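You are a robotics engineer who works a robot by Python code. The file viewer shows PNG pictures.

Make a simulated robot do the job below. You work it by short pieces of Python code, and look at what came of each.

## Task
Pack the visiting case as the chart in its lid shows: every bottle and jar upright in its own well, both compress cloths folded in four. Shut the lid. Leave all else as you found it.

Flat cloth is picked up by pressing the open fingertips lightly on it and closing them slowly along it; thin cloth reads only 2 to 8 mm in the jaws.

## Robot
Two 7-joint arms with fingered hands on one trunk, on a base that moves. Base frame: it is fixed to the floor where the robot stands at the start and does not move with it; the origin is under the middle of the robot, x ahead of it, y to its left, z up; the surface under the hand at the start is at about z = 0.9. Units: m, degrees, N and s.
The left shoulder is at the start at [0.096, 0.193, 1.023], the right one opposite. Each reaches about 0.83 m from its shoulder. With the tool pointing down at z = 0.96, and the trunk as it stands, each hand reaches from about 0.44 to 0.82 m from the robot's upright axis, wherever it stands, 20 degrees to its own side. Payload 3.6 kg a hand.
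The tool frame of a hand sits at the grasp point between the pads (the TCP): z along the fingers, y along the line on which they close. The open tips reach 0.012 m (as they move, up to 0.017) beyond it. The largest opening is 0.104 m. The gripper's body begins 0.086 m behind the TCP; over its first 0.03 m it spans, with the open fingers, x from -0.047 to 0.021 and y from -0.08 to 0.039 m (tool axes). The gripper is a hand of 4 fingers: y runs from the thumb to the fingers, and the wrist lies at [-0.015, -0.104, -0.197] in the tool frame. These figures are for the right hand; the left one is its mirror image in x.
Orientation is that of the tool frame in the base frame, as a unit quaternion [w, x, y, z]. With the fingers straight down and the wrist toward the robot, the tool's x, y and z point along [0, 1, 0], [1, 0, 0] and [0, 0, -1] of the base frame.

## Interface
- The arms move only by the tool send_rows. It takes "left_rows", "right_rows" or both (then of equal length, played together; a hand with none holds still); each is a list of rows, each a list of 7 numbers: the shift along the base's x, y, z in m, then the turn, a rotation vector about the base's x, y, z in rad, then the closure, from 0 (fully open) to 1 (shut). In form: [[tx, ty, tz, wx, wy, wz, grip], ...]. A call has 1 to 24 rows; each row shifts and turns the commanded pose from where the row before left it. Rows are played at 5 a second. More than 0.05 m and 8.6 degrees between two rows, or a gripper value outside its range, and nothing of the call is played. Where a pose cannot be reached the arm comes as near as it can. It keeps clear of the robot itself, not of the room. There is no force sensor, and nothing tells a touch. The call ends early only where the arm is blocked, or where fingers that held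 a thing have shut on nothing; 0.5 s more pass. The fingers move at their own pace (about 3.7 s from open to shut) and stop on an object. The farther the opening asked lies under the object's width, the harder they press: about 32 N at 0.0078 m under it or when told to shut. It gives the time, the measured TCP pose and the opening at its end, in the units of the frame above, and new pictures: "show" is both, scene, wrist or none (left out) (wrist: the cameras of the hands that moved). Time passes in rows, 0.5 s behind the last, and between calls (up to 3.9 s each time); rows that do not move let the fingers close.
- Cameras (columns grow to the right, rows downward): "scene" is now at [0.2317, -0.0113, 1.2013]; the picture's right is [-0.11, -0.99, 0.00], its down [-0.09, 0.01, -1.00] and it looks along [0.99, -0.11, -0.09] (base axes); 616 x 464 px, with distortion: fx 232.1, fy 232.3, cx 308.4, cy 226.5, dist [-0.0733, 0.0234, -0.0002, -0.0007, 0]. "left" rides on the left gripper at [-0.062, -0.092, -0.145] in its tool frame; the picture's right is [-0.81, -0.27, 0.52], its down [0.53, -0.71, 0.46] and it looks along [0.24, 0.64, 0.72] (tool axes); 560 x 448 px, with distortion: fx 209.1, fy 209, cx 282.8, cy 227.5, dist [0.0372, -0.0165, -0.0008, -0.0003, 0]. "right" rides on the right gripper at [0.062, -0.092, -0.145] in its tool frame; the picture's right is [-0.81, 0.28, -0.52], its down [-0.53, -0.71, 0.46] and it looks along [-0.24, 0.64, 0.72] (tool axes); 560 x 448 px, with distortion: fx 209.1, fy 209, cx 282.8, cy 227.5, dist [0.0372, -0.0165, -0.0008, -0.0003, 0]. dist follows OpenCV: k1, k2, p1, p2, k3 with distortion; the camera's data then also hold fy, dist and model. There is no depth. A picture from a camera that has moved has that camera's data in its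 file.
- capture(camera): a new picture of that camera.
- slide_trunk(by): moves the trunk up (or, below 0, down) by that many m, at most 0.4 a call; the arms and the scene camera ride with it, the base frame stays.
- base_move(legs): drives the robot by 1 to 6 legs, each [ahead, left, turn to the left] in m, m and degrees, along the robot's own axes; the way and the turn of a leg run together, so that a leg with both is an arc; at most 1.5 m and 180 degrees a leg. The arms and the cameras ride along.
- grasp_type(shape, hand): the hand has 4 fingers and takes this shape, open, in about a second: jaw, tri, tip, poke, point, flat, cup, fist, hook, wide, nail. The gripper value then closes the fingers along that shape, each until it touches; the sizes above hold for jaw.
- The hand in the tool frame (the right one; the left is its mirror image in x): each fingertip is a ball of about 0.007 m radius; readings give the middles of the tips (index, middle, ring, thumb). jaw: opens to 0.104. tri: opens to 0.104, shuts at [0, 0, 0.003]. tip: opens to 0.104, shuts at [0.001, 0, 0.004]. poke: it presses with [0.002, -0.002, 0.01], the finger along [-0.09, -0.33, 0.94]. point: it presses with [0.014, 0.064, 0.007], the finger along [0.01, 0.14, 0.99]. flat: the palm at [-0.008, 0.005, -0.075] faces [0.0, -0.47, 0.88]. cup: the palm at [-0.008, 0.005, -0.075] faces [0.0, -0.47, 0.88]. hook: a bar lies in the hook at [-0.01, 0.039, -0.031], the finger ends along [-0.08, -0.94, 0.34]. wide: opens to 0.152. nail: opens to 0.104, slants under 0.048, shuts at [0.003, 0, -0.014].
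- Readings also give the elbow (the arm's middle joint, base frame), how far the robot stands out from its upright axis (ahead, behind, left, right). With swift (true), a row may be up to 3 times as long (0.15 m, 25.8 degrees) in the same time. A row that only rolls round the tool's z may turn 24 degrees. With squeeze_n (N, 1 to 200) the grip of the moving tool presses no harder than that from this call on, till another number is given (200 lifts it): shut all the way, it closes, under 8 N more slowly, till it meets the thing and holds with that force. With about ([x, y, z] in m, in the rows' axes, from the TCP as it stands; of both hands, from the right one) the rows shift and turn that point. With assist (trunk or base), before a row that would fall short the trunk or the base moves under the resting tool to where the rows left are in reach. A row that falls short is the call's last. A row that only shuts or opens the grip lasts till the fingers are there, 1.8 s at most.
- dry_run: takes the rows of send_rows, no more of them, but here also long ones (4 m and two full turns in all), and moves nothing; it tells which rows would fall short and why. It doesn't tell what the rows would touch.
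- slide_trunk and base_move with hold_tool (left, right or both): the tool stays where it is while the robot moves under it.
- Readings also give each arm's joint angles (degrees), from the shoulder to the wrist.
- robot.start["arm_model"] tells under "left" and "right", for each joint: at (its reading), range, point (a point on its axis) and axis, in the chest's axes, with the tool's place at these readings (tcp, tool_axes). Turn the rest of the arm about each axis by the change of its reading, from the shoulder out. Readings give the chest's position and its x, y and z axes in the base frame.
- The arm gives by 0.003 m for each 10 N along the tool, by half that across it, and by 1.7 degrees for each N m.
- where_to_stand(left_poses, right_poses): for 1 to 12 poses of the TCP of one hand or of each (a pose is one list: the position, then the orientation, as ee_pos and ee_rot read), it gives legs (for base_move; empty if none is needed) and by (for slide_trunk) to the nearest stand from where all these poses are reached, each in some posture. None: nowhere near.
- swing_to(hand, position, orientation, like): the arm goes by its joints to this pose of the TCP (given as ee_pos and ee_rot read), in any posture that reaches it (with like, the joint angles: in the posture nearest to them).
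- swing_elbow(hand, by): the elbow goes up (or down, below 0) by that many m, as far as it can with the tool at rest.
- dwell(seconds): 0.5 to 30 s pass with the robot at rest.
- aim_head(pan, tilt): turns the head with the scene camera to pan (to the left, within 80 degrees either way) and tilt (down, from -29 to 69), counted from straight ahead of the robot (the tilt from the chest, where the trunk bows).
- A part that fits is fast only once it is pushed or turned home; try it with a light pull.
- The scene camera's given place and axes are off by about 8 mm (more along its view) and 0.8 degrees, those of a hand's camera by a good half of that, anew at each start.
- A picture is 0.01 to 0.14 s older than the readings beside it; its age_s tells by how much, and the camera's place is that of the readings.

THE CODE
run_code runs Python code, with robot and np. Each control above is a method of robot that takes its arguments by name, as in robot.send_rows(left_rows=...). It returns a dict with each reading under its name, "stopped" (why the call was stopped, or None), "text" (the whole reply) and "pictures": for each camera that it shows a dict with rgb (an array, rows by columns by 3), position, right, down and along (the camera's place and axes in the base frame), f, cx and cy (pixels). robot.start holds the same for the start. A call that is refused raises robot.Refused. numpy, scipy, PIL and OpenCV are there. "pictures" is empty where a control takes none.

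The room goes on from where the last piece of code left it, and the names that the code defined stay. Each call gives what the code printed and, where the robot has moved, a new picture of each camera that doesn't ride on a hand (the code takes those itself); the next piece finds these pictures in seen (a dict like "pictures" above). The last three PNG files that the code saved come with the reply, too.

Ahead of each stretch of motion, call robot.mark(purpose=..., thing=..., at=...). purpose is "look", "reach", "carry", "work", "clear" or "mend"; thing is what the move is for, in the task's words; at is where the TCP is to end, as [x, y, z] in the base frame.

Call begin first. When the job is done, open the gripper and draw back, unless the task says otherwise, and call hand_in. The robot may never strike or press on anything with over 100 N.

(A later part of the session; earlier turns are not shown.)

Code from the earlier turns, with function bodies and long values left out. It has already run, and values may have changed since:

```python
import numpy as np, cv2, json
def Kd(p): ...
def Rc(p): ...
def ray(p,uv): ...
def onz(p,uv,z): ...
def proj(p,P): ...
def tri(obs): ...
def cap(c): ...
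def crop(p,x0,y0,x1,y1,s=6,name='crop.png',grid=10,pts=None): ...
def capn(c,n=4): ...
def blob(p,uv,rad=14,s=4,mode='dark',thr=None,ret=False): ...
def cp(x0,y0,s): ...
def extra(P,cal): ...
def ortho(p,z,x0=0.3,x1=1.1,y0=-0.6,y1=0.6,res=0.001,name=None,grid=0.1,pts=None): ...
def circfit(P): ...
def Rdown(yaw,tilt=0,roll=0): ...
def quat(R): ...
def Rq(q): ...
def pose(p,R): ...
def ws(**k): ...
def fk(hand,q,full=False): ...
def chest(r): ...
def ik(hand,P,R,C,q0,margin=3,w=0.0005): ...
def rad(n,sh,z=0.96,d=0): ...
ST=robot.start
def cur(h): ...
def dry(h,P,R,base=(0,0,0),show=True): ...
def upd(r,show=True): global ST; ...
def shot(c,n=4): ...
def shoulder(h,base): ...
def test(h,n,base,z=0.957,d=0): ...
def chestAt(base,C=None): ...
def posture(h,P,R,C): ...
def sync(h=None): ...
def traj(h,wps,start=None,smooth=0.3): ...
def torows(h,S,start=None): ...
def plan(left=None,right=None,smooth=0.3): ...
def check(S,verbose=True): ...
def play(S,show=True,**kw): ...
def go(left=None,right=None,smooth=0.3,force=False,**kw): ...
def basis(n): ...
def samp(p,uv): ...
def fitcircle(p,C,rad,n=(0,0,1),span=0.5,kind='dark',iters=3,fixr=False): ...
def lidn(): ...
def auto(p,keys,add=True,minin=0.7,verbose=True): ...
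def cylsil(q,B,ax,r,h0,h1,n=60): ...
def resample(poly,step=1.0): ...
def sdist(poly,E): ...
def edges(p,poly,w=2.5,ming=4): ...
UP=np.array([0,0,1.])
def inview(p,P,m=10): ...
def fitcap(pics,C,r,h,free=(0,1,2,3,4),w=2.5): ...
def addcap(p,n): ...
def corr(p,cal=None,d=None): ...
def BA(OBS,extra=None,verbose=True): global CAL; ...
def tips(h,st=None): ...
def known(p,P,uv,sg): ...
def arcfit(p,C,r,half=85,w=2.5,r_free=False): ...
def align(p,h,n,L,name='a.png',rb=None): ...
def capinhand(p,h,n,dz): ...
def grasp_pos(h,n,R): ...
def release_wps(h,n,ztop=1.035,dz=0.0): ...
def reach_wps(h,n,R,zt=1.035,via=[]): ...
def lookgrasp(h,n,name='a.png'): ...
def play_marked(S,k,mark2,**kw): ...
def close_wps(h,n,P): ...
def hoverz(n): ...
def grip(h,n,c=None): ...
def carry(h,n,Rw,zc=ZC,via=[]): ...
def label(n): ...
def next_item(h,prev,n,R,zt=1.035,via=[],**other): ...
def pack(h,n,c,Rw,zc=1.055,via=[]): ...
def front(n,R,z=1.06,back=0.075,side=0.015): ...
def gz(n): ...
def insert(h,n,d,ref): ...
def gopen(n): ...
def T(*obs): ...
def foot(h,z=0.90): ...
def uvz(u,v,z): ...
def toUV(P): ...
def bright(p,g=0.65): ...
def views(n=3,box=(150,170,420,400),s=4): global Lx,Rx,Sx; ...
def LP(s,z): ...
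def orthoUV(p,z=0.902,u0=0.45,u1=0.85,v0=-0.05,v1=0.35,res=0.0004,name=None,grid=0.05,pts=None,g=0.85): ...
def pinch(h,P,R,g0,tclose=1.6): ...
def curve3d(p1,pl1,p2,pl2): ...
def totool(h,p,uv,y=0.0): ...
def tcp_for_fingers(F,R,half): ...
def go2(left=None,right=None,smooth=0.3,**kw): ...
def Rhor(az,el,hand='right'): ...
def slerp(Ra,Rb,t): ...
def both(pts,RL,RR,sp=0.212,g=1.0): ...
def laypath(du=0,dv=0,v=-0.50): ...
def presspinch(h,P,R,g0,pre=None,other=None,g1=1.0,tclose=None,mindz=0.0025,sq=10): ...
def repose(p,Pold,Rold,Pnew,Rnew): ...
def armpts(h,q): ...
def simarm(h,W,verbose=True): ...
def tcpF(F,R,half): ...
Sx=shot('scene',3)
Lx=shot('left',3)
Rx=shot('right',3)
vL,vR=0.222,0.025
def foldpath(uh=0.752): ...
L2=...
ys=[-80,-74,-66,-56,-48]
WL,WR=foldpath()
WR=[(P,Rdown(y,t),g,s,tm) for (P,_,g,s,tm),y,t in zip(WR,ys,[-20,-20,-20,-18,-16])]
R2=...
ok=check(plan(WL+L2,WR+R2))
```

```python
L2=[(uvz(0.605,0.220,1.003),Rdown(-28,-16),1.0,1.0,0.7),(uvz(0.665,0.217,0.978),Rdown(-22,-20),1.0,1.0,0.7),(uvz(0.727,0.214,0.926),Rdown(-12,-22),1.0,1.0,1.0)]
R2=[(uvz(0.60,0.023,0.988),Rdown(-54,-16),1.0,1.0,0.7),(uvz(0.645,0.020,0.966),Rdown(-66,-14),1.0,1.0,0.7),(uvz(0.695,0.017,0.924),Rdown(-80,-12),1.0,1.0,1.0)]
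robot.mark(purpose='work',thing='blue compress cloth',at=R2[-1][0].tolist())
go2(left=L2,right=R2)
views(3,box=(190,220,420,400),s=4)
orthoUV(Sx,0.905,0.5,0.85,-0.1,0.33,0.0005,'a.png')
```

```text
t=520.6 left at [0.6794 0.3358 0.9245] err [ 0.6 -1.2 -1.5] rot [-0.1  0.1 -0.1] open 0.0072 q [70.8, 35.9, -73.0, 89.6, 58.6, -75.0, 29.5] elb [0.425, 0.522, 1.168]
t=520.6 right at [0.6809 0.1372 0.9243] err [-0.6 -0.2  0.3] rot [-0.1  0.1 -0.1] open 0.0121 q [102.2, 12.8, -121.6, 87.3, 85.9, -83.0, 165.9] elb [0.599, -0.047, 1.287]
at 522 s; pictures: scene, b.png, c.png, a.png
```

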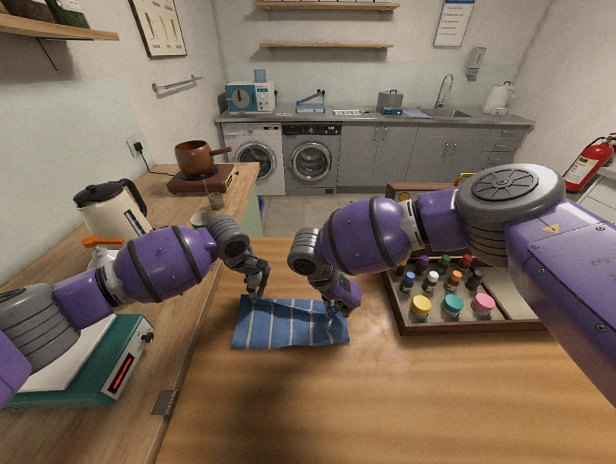

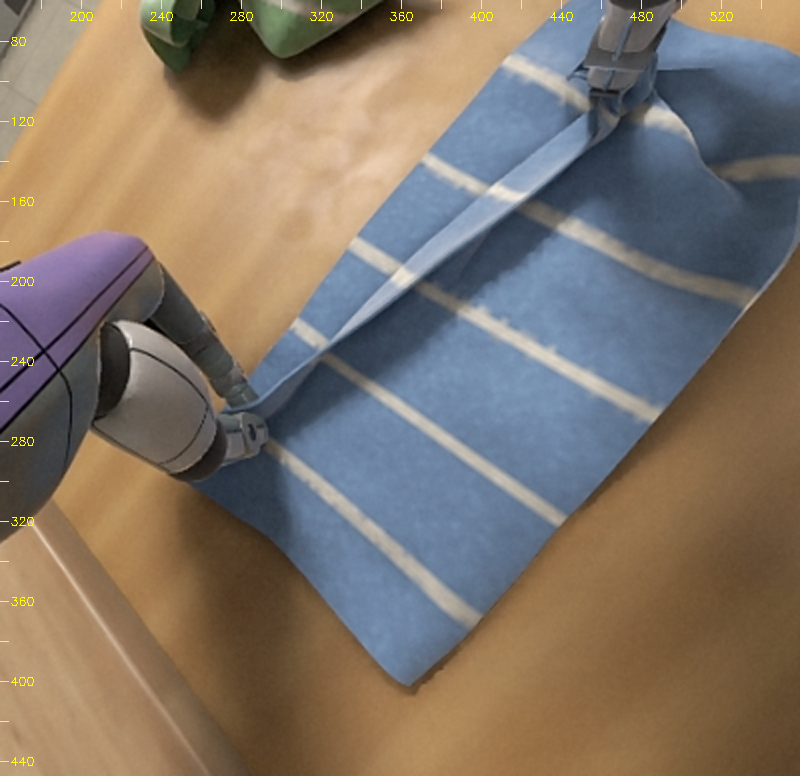

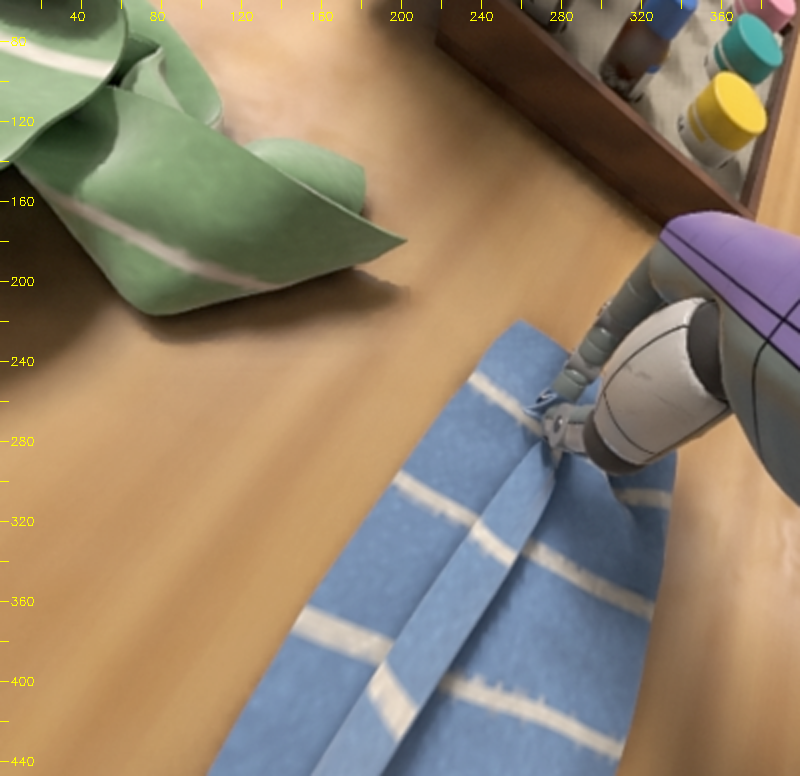

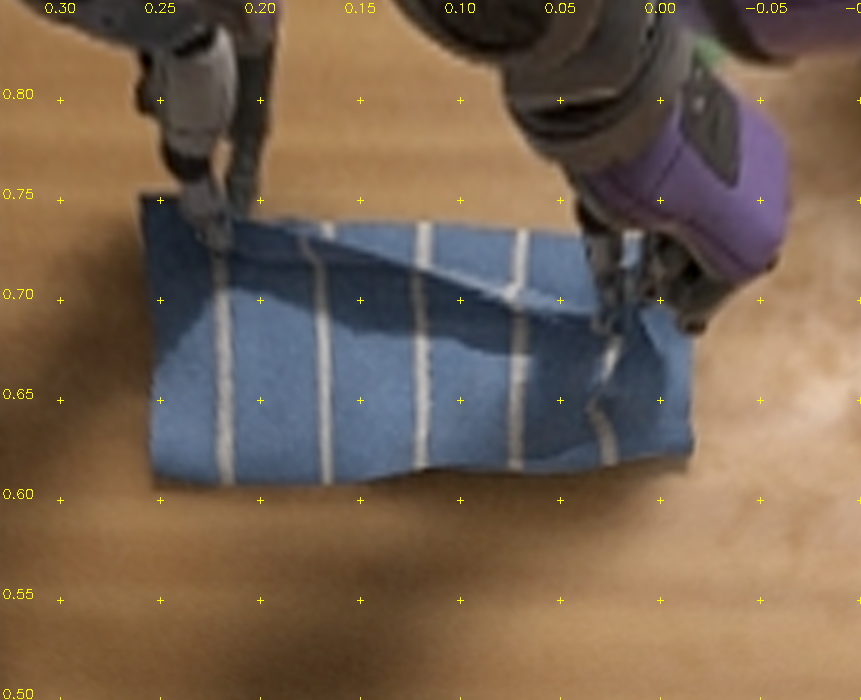

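```python
robot.mark(purpose='clear',thing='blue compress cloth',at=uvz(0.70,0.017,0.935).tolist())
go2(right=[(uvz(0.695,0.015,0.926),Rdown(-80,-10),0.62,0.1,1.4),(None,None,0.62,0.1,0.2)])
views(3,box=(220,250,380,370),s=6)
crop(bright(Lx,0.8),360,40,560,240,4,'b.png',grid=20);crop(bright(Rx,0.8),160,190,360,420,4,'c.png',grid=20)
```

```text
t=524.0 right at [0.6812 0.1356 0.9258] err [-0.6  0.1 -0.2] rot [ 0.   0.1 -0.1] open 0.0369 q [101.6, 12.2, -120.7, 86.8, 85.1, -85.6, 166.2] elb [0.599, -0.043, 1.284]
at 524 s; pictures: scene, a.png, b.png, c.png
```

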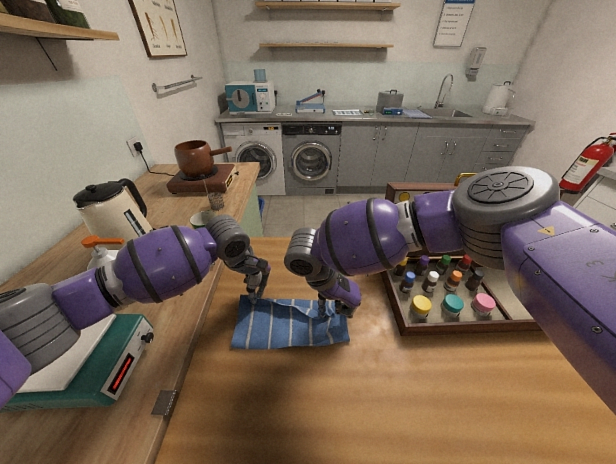

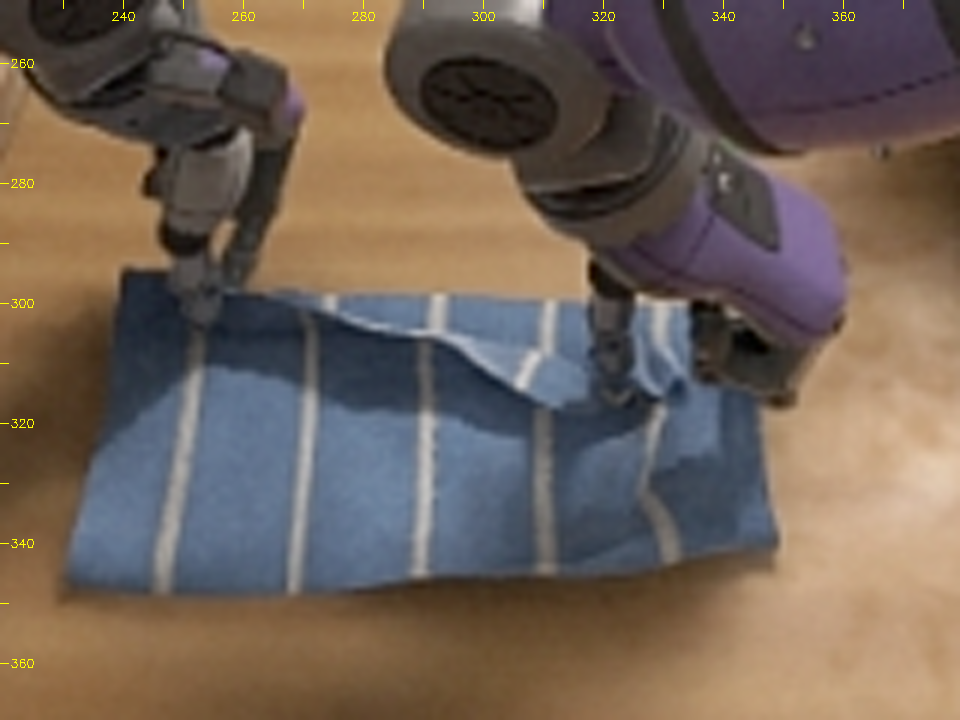

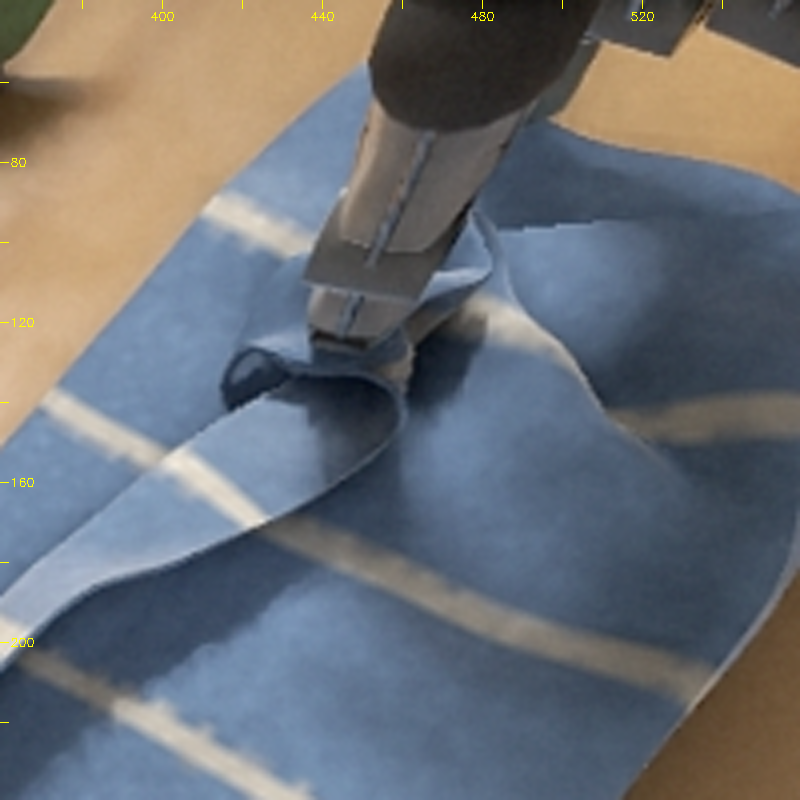

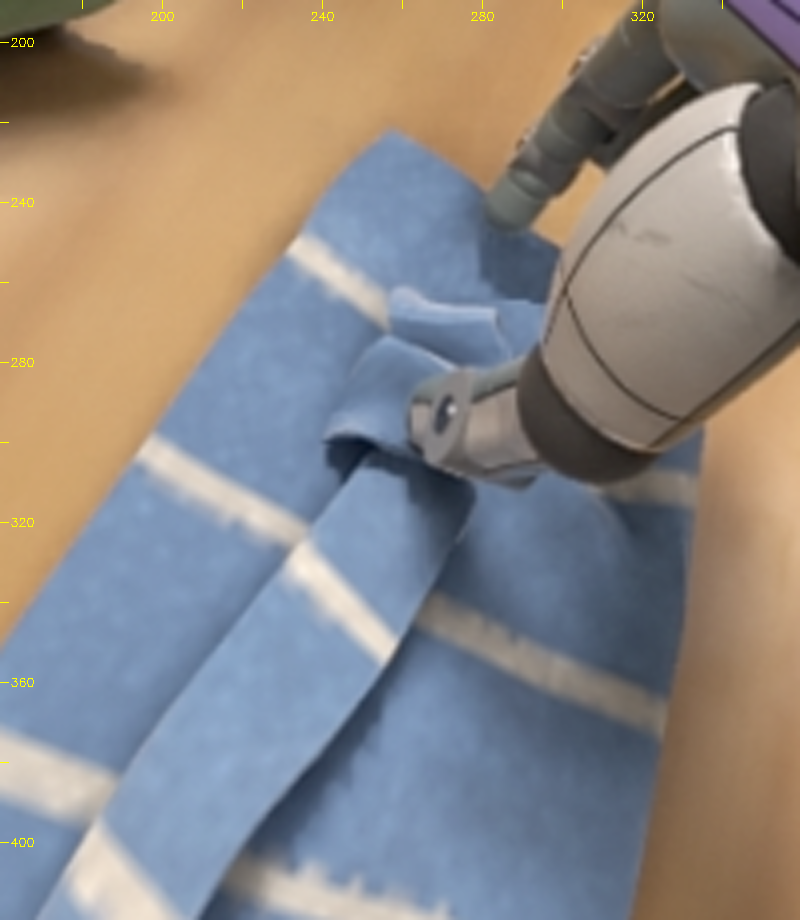

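```python
robot.mark(purpose='clear',thing='blue compress cloth',at=uvz(0.715,-0.01,0.975).tolist())
go2(right=[(uvz(0.703,0.003,0.934),Rdown(-78,-10),0.62,0.04),(uvz(0.715,-0.01,0.975),Rdown(-60,-8),0.62,0.08)])
views(3,box=(220,250,380,370),s=6)
crop(bright(Lx,0.8),360,40,560,240,4,'b.png',grid=20);crop(bright(Rx,0.8),130,190,360,420,4,'c.png',grid=20)
```

```text
t=526.3 right at [0.7052 0.1142 0.9751] err [-0.7 -0.1  0.1] rot [-0.2 -0.  -0. ] open 0.0376 q [109.2, 17.9, -121.4, 95.4, 78.7, -85.2, 149.0] elb [0.598, -0.075, 1.323]
at 526 s; pictures: scene, a.png, b.png, c.png
```

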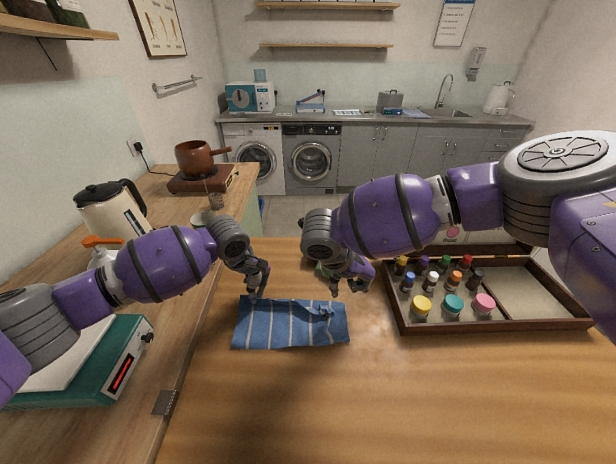

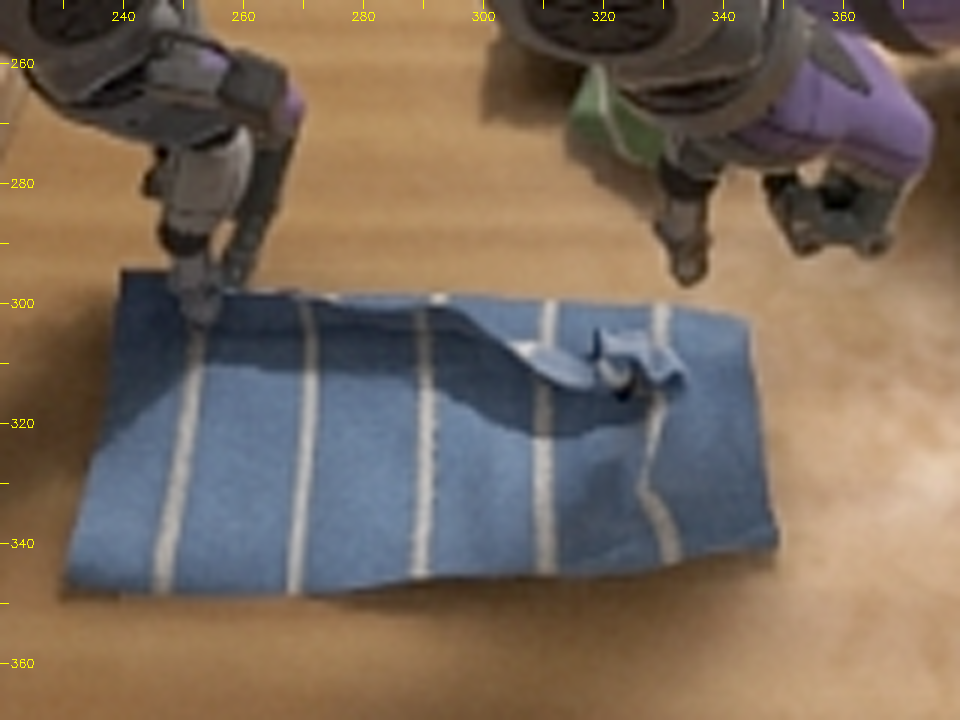

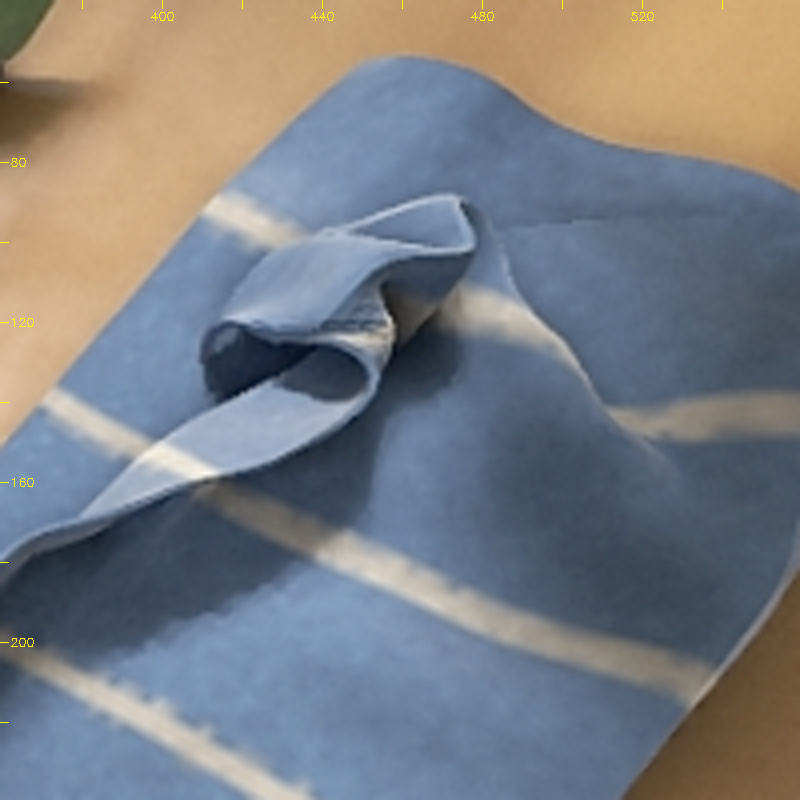

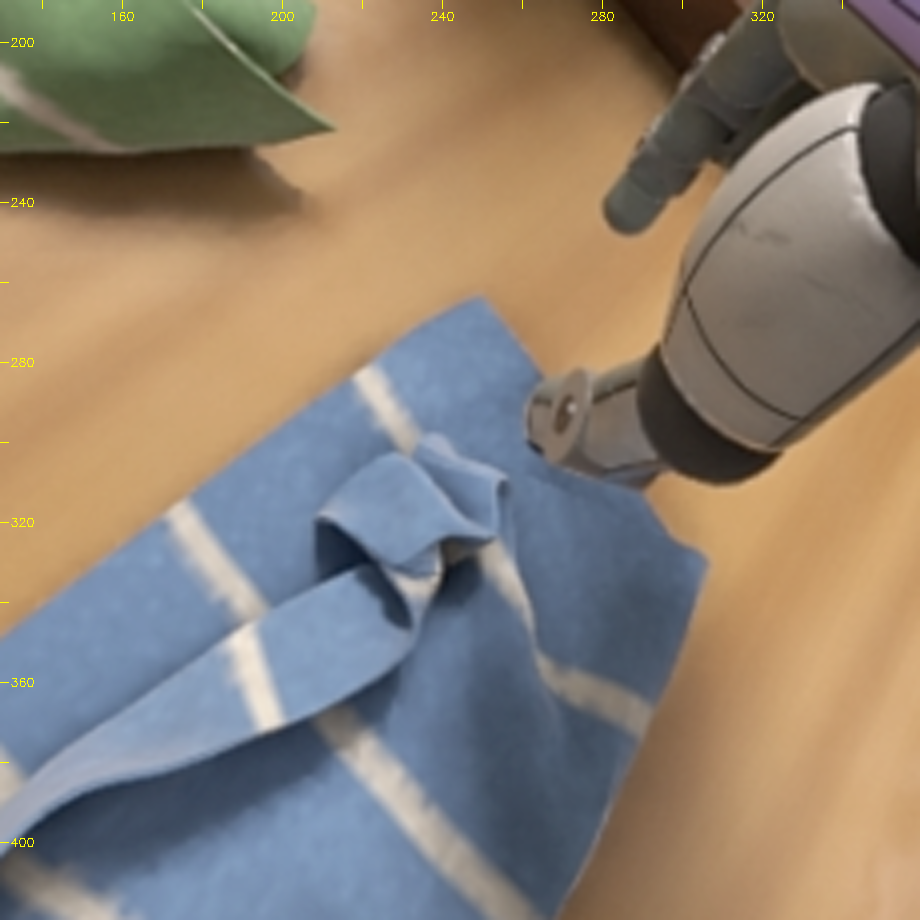

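```python
for nm,a,b in [('curl',(411.5,122),(208.5,319)),('flapfar',(440,97),(228,303)),('right',(478,101),(253,323)),('r2',(473,89),(255,310)),('loop',(453,135),(232,347)),('mid',(456,120),(229,333)),('s2edge',(412,158),(196,372)),('s2fold',(400,152),(191,346))]:
    print(nm,toUV(T((Lx,a),(Rx,b))).round(3))
crop(bright(Lx,0.6),395,80,495,165,10,'a.png',grid=10);crop(bright(Rx,0.6),185,285,275,375,10,'b.png',grid=10);crop(bright(Sx,0.6),295,292,355,335,16,'c.png',grid=10)
```

```text
[0.6959 0.1755 0.9139] [[-0.5, 0.2], [0.4, 0.0]]
curl [0.716 0.052 0.914]
[0.6957 0.1523 0.9148] [[-4.4, 1.4], [2.8, 0.5]]
flapfar [0.712 0.029 0.915]
[0.6695 0.1466 0.9239] [[0.5, -0.1], [-0.3, -0.0]]
right [0.685 0.028 0.924]
[0.6781 0.1387 0.9218] [[2.4, -0.9], [-1.3, -0.1]]
r2 [0.692 0.019 0.922]
[0.6645 0.1717 0.9206] [[-0.2, 0.1], [0.1, 0.0]]
loop [0.684 0.054 0.921]
[0.6732 0.1658 0.9215] [[-6.5, 1.6], [4.0, 0.7]]
mid [0.692 0.046 0.922]
[0.6706 0.2034 0.929 ] [[-0.1, 0.0], [0.1, 0.0]]
s2edge [0.696 0.084 0.929]
[0.6854 0.1967 0.9093] [[-0.5, 0.1], [0.5, 0.0]]
s2fold [0.709 0.075 0.909]
at 526 s; pictures: a.png, b.png, c.png
```

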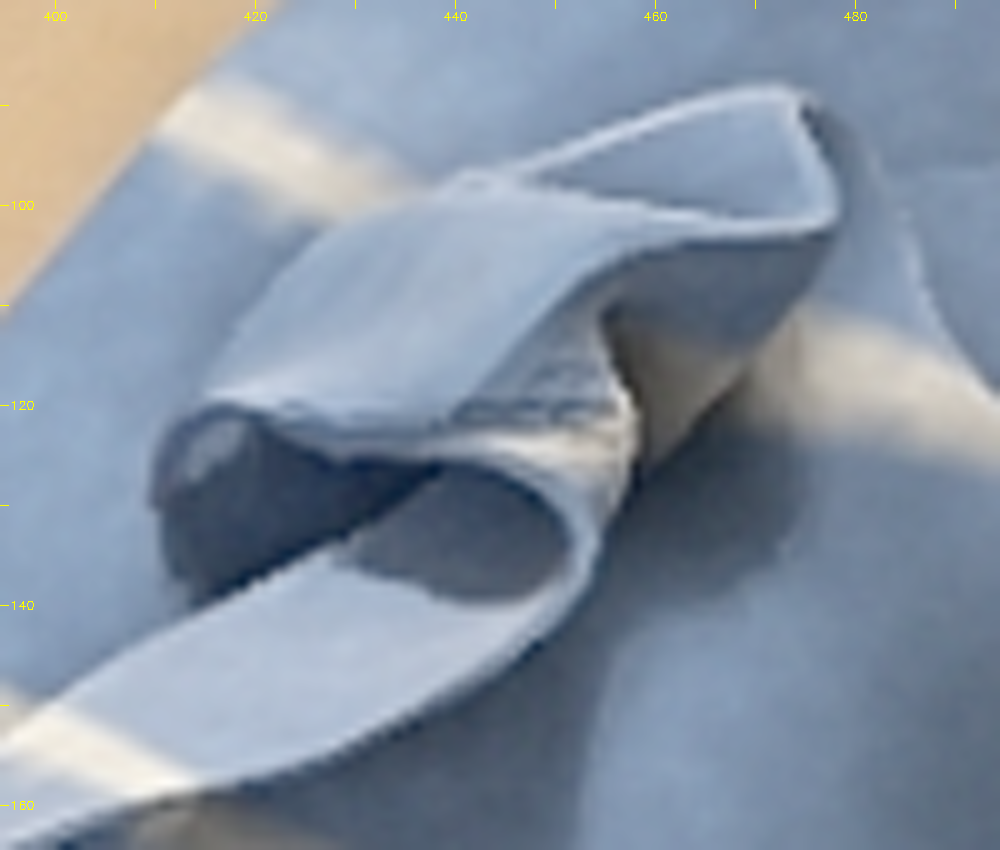

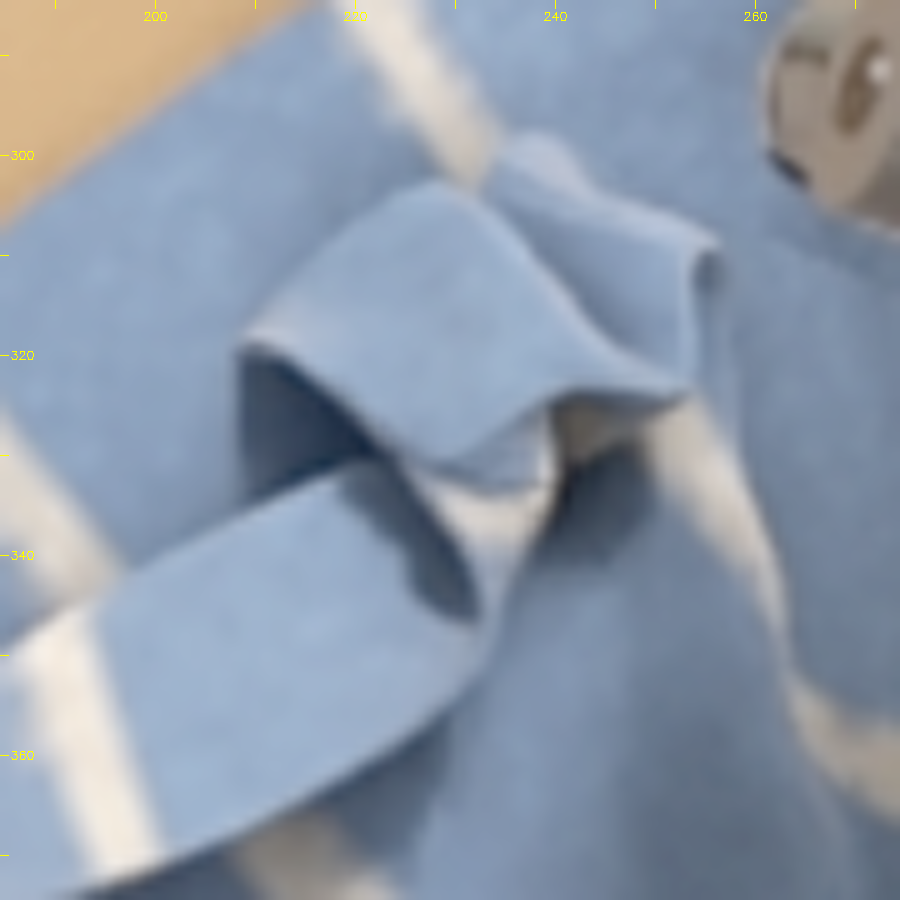

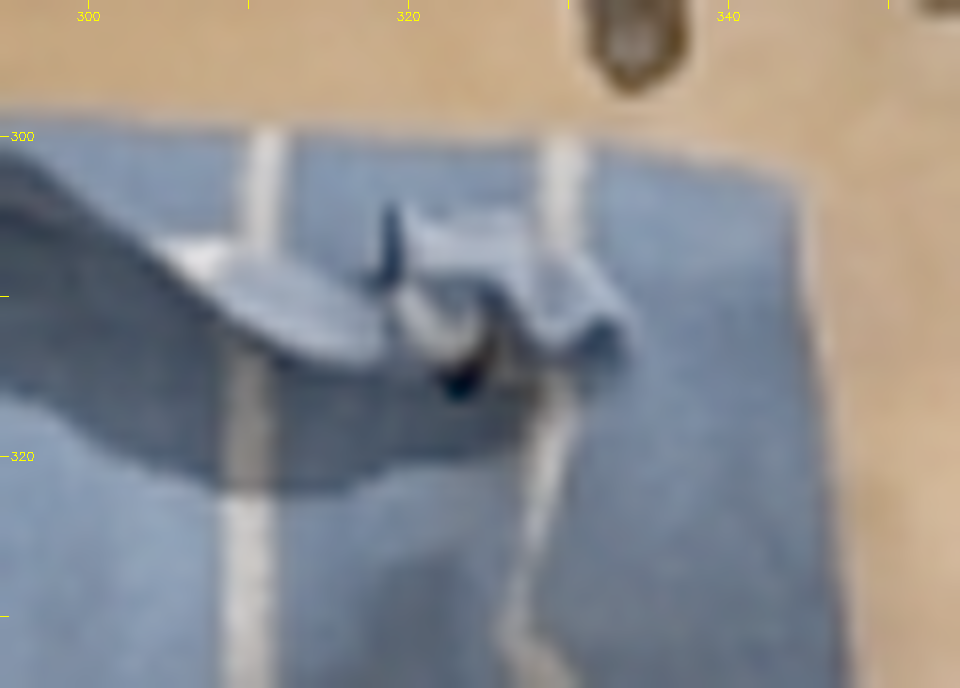

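```python
P=uvz(0.716,0.042,0.9135);R=Rdown(10,0)
robot.mark(purpose='mend',thing='blue compress cloth',at=P.tolist())
go2(right=[(P+UP*0.032,R,0.76,0.10,1.4),(P,R,0.76,0.04),(None,None,0.76,0.1,0.2)])
print(toUV(tips('right')[[0,3]]).round(4))
views(3,box=(280,270,370,350),s=10)
crop(bright(Lx,0.7),380,50,530,190,6,'b.png',grid=10);crop(bright(Rx,0.7),200,200,350,340,6,'c.png',grid=10)
```

```text
t=529.6 right at [0.6965 0.1663 0.915 ] err [-1.3  0.6  1.5] rot [ 0.  -0.2 -0. ] open 0.0264 q [99.5, 23.8, -124.0, 106.0, 34.7, -62.5, 108.6] elb [0.594, -0.108, 1.272]
[[0.734  0.0427 0.9106]
 [0.6937 0.0431 0.9117]]
at 530 s; pictures: scene, a.png, b.png, c.png
```

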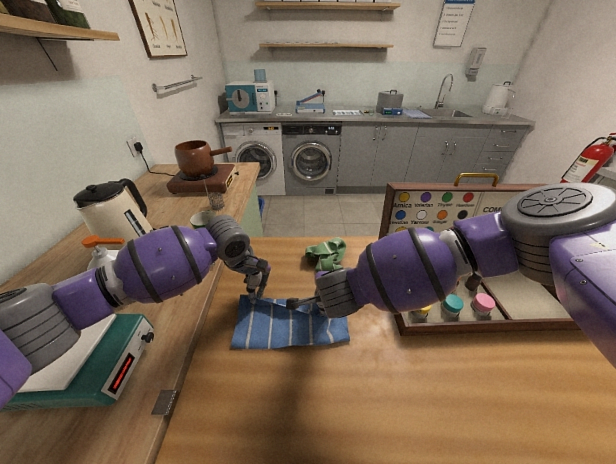

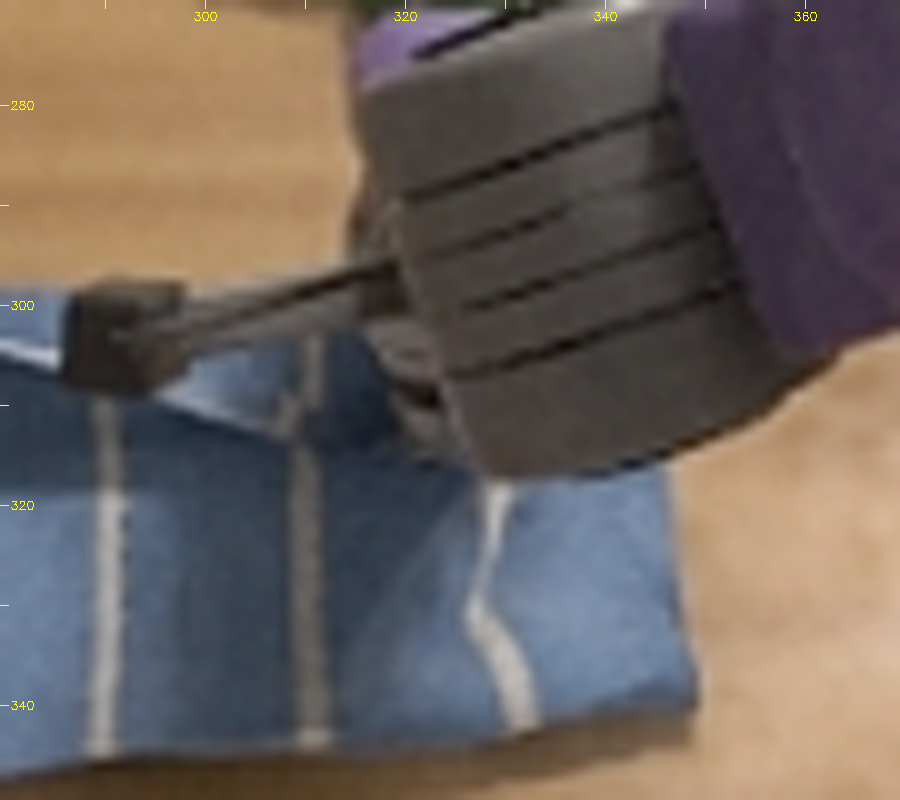

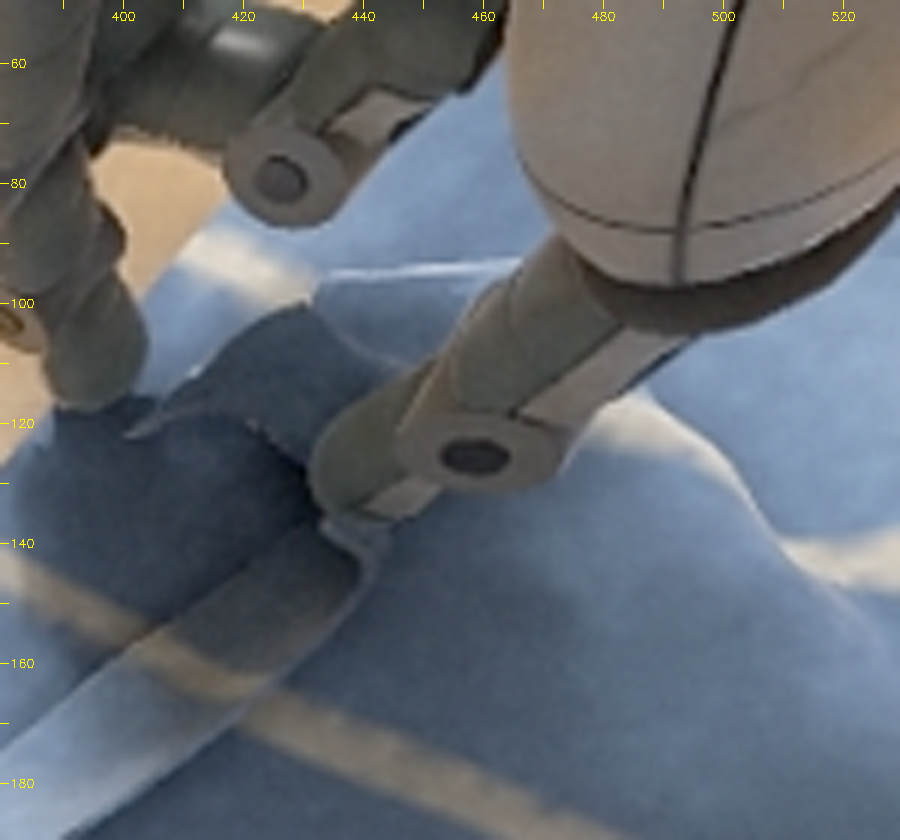

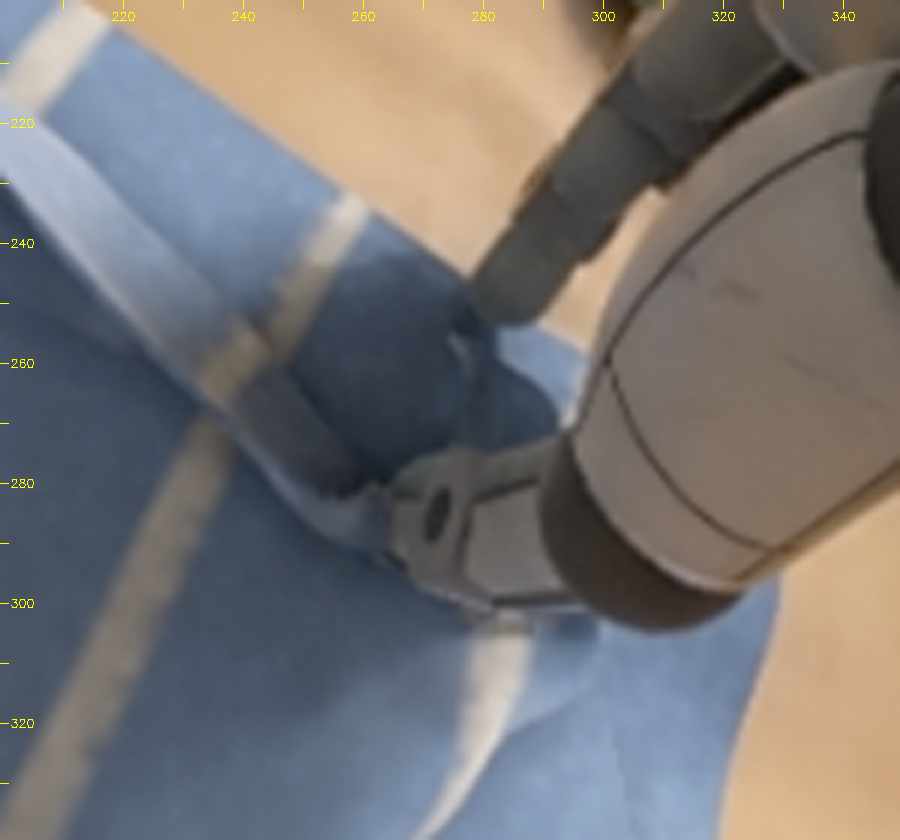

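```python
print(toUV(T((Lx,(400,122)),(Rx,(274,255)))).round(4))
print(toUV(T((Lx,(430,100)),(Rx,(292,268)))).round(4))
print(proj(corr(Lx),tips('right')[[0,3]]),proj(corr(Rx),tips('right')[[0,3]]))
Lx=shot('left',8);Rx=shot('right',8)
crop(bright(Lx,0.5),375,85,455,150,12,'b.png',grid=10);crop(bright(Rx,0.5),245,230,315,300,12,'c.png',grid=10)
```

```text
[0.7073 0.1727 0.9003] [[-0.0, 0.0], [0.0, -0.0]]
[0.7265 0.0473 0.9003]
[0.6969 0.1568 0.9169] [[-0.0, 0.1], [0.1, -0.0]]
[0.7135 0.0334 0.9169]
[[396.97847573 106.80659028]
 [445.05155857 124.45432544]] [[285.74531002 247.14904435]
 [273.16096335 284.71042442]]
at 530 s; pictures: b.png, c.png
```

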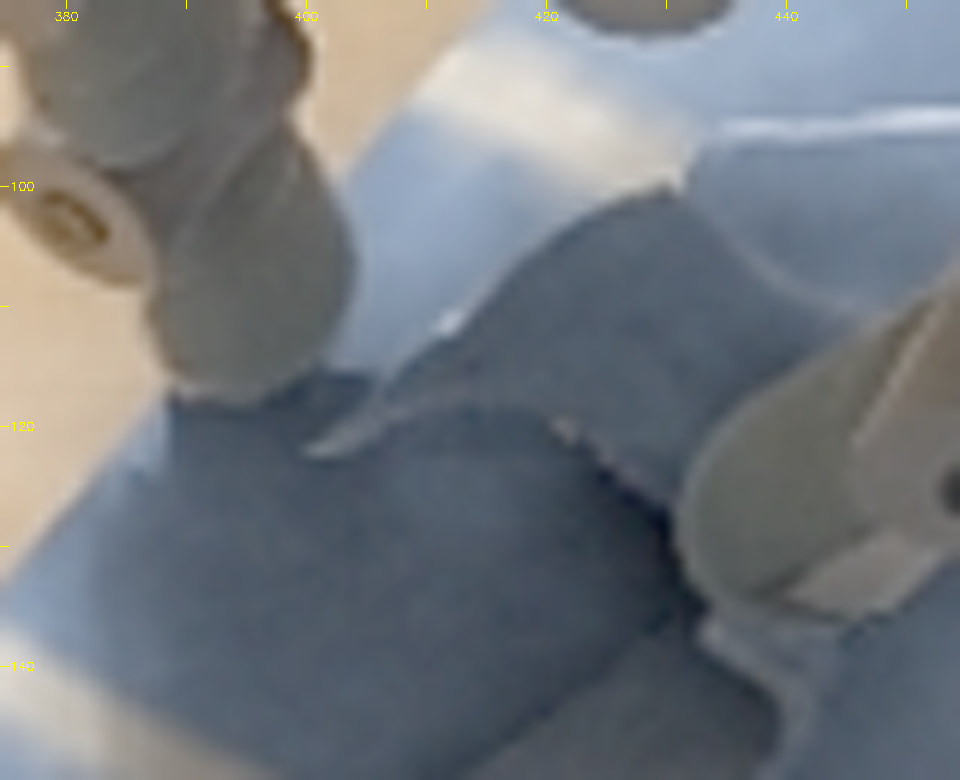

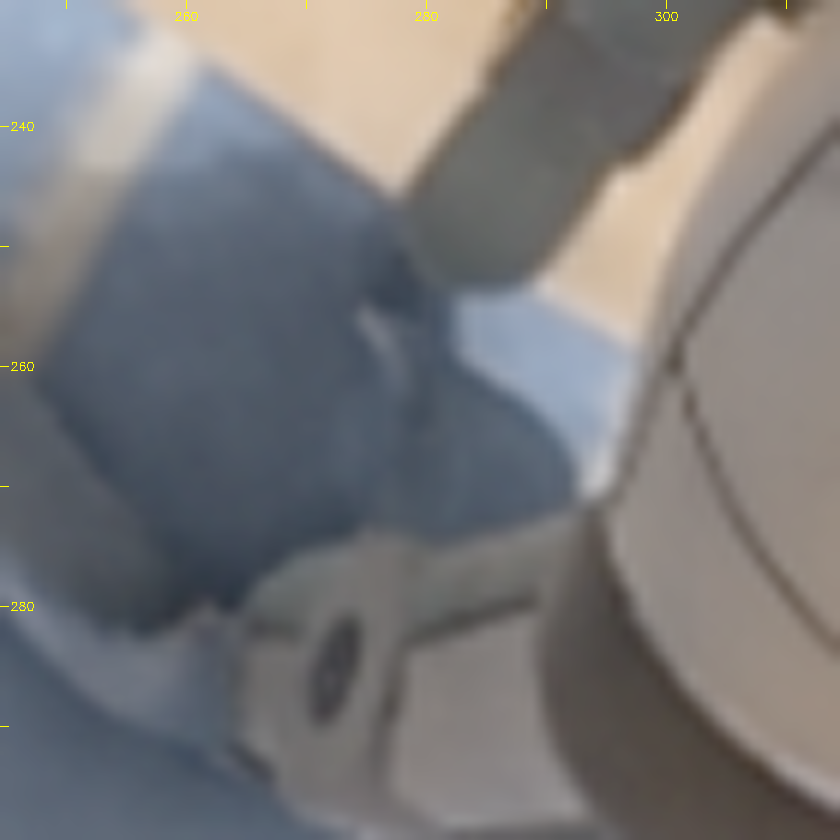

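```python
go2(right=[(uvz(0.714,0.042,0.9128),Rdown(10,-2.5),0.82,0.1,0.4),(uvz(0.713,0.042,0.9135),Rdown(10,-2),1.0,0.1,1.0),(None,None,1.0,0.1,0.3)],squeeze_n=10)
print(np.array(ST['right_fingertips'])[[0,3]], toUV(tips('right')[[0,3]]).round(4))
Lx=shot('left',4);Rx=shot('right',4)
crop(bright(Lx,0.6),380,50,530,190,6,'b.png',grid=10);crop(bright(Rx,0.6),200,200,350,340,6,'c.png',grid=10)
```

```text
t=532.5 right at [0.6939 0.1656 0.9142] err [-1.   0.4  0.7] rot [ 0.1 -0.3 -0. ] open 0.0078 q [99.8, 23.9, -123.7, 105.6, 37.3, -61.6, 106.9] elb [0.594, -0.108, 1.274]
[[ 0.0009  0.0079  0.003 ]
 [ 0.0003 -0.0083  0.0027]] [[0.7199 0.0435 0.911 ]
 [0.7037 0.0429 0.9117]]
at 532 s; pictures: scene, b.png, c.png
```

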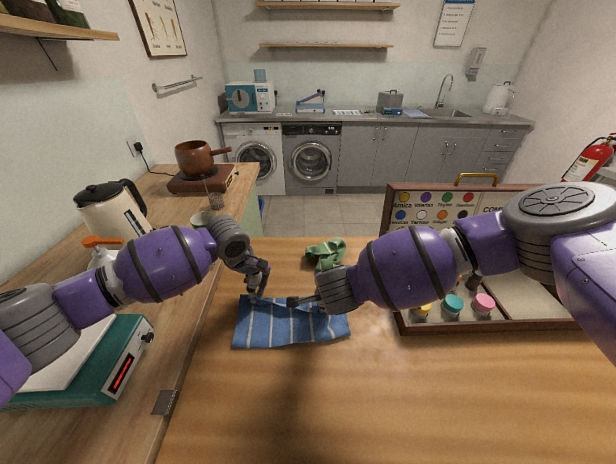

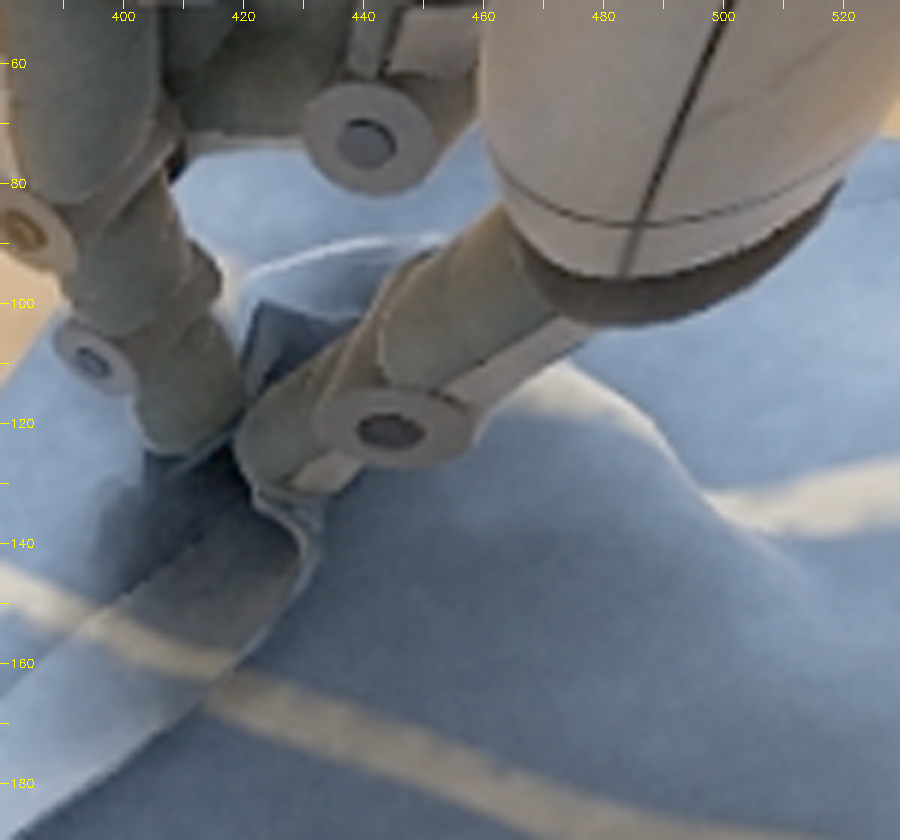

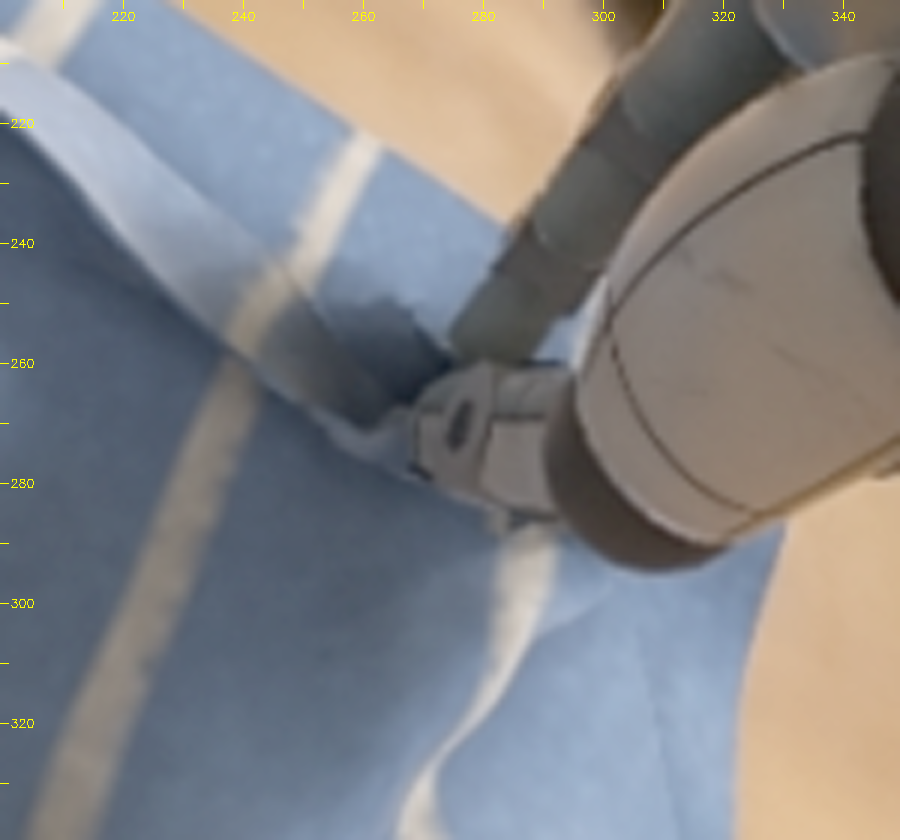

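```python
P=uvz(0.728,0.004,0.921)
robot.mark(purpose='mend',thing='blue compress cloth',at=P.tolist())
go2(right=[(uvz(0.718,0.034,0.926),Rdown(-12,-4),1.0,0.1,0.7),(P,Rdown(-62,-8),1.0,0.1,1.3)])
views(3,box=(220,250,380,370),s=6)
crop(bright(Lx,0.8),340,30,560,240,4,'b.png',grid=20);crop(bright(Rx,0.8),130,190,360,420,4,'c.png',grid=20)
```

```text
t=535.4 right at [0.7146 0.1309 0.9212] err [-1.6  0.5  0.2] rot [ 0.  0. -0.] open 0.006 q [92.0, 16.9, -108.3, 84.8, 65.5, -92.2, 145.5] elb [0.594, -0.068, 1.24]
at 535 s; pictures: scene, a.png, b.png, c.png
```

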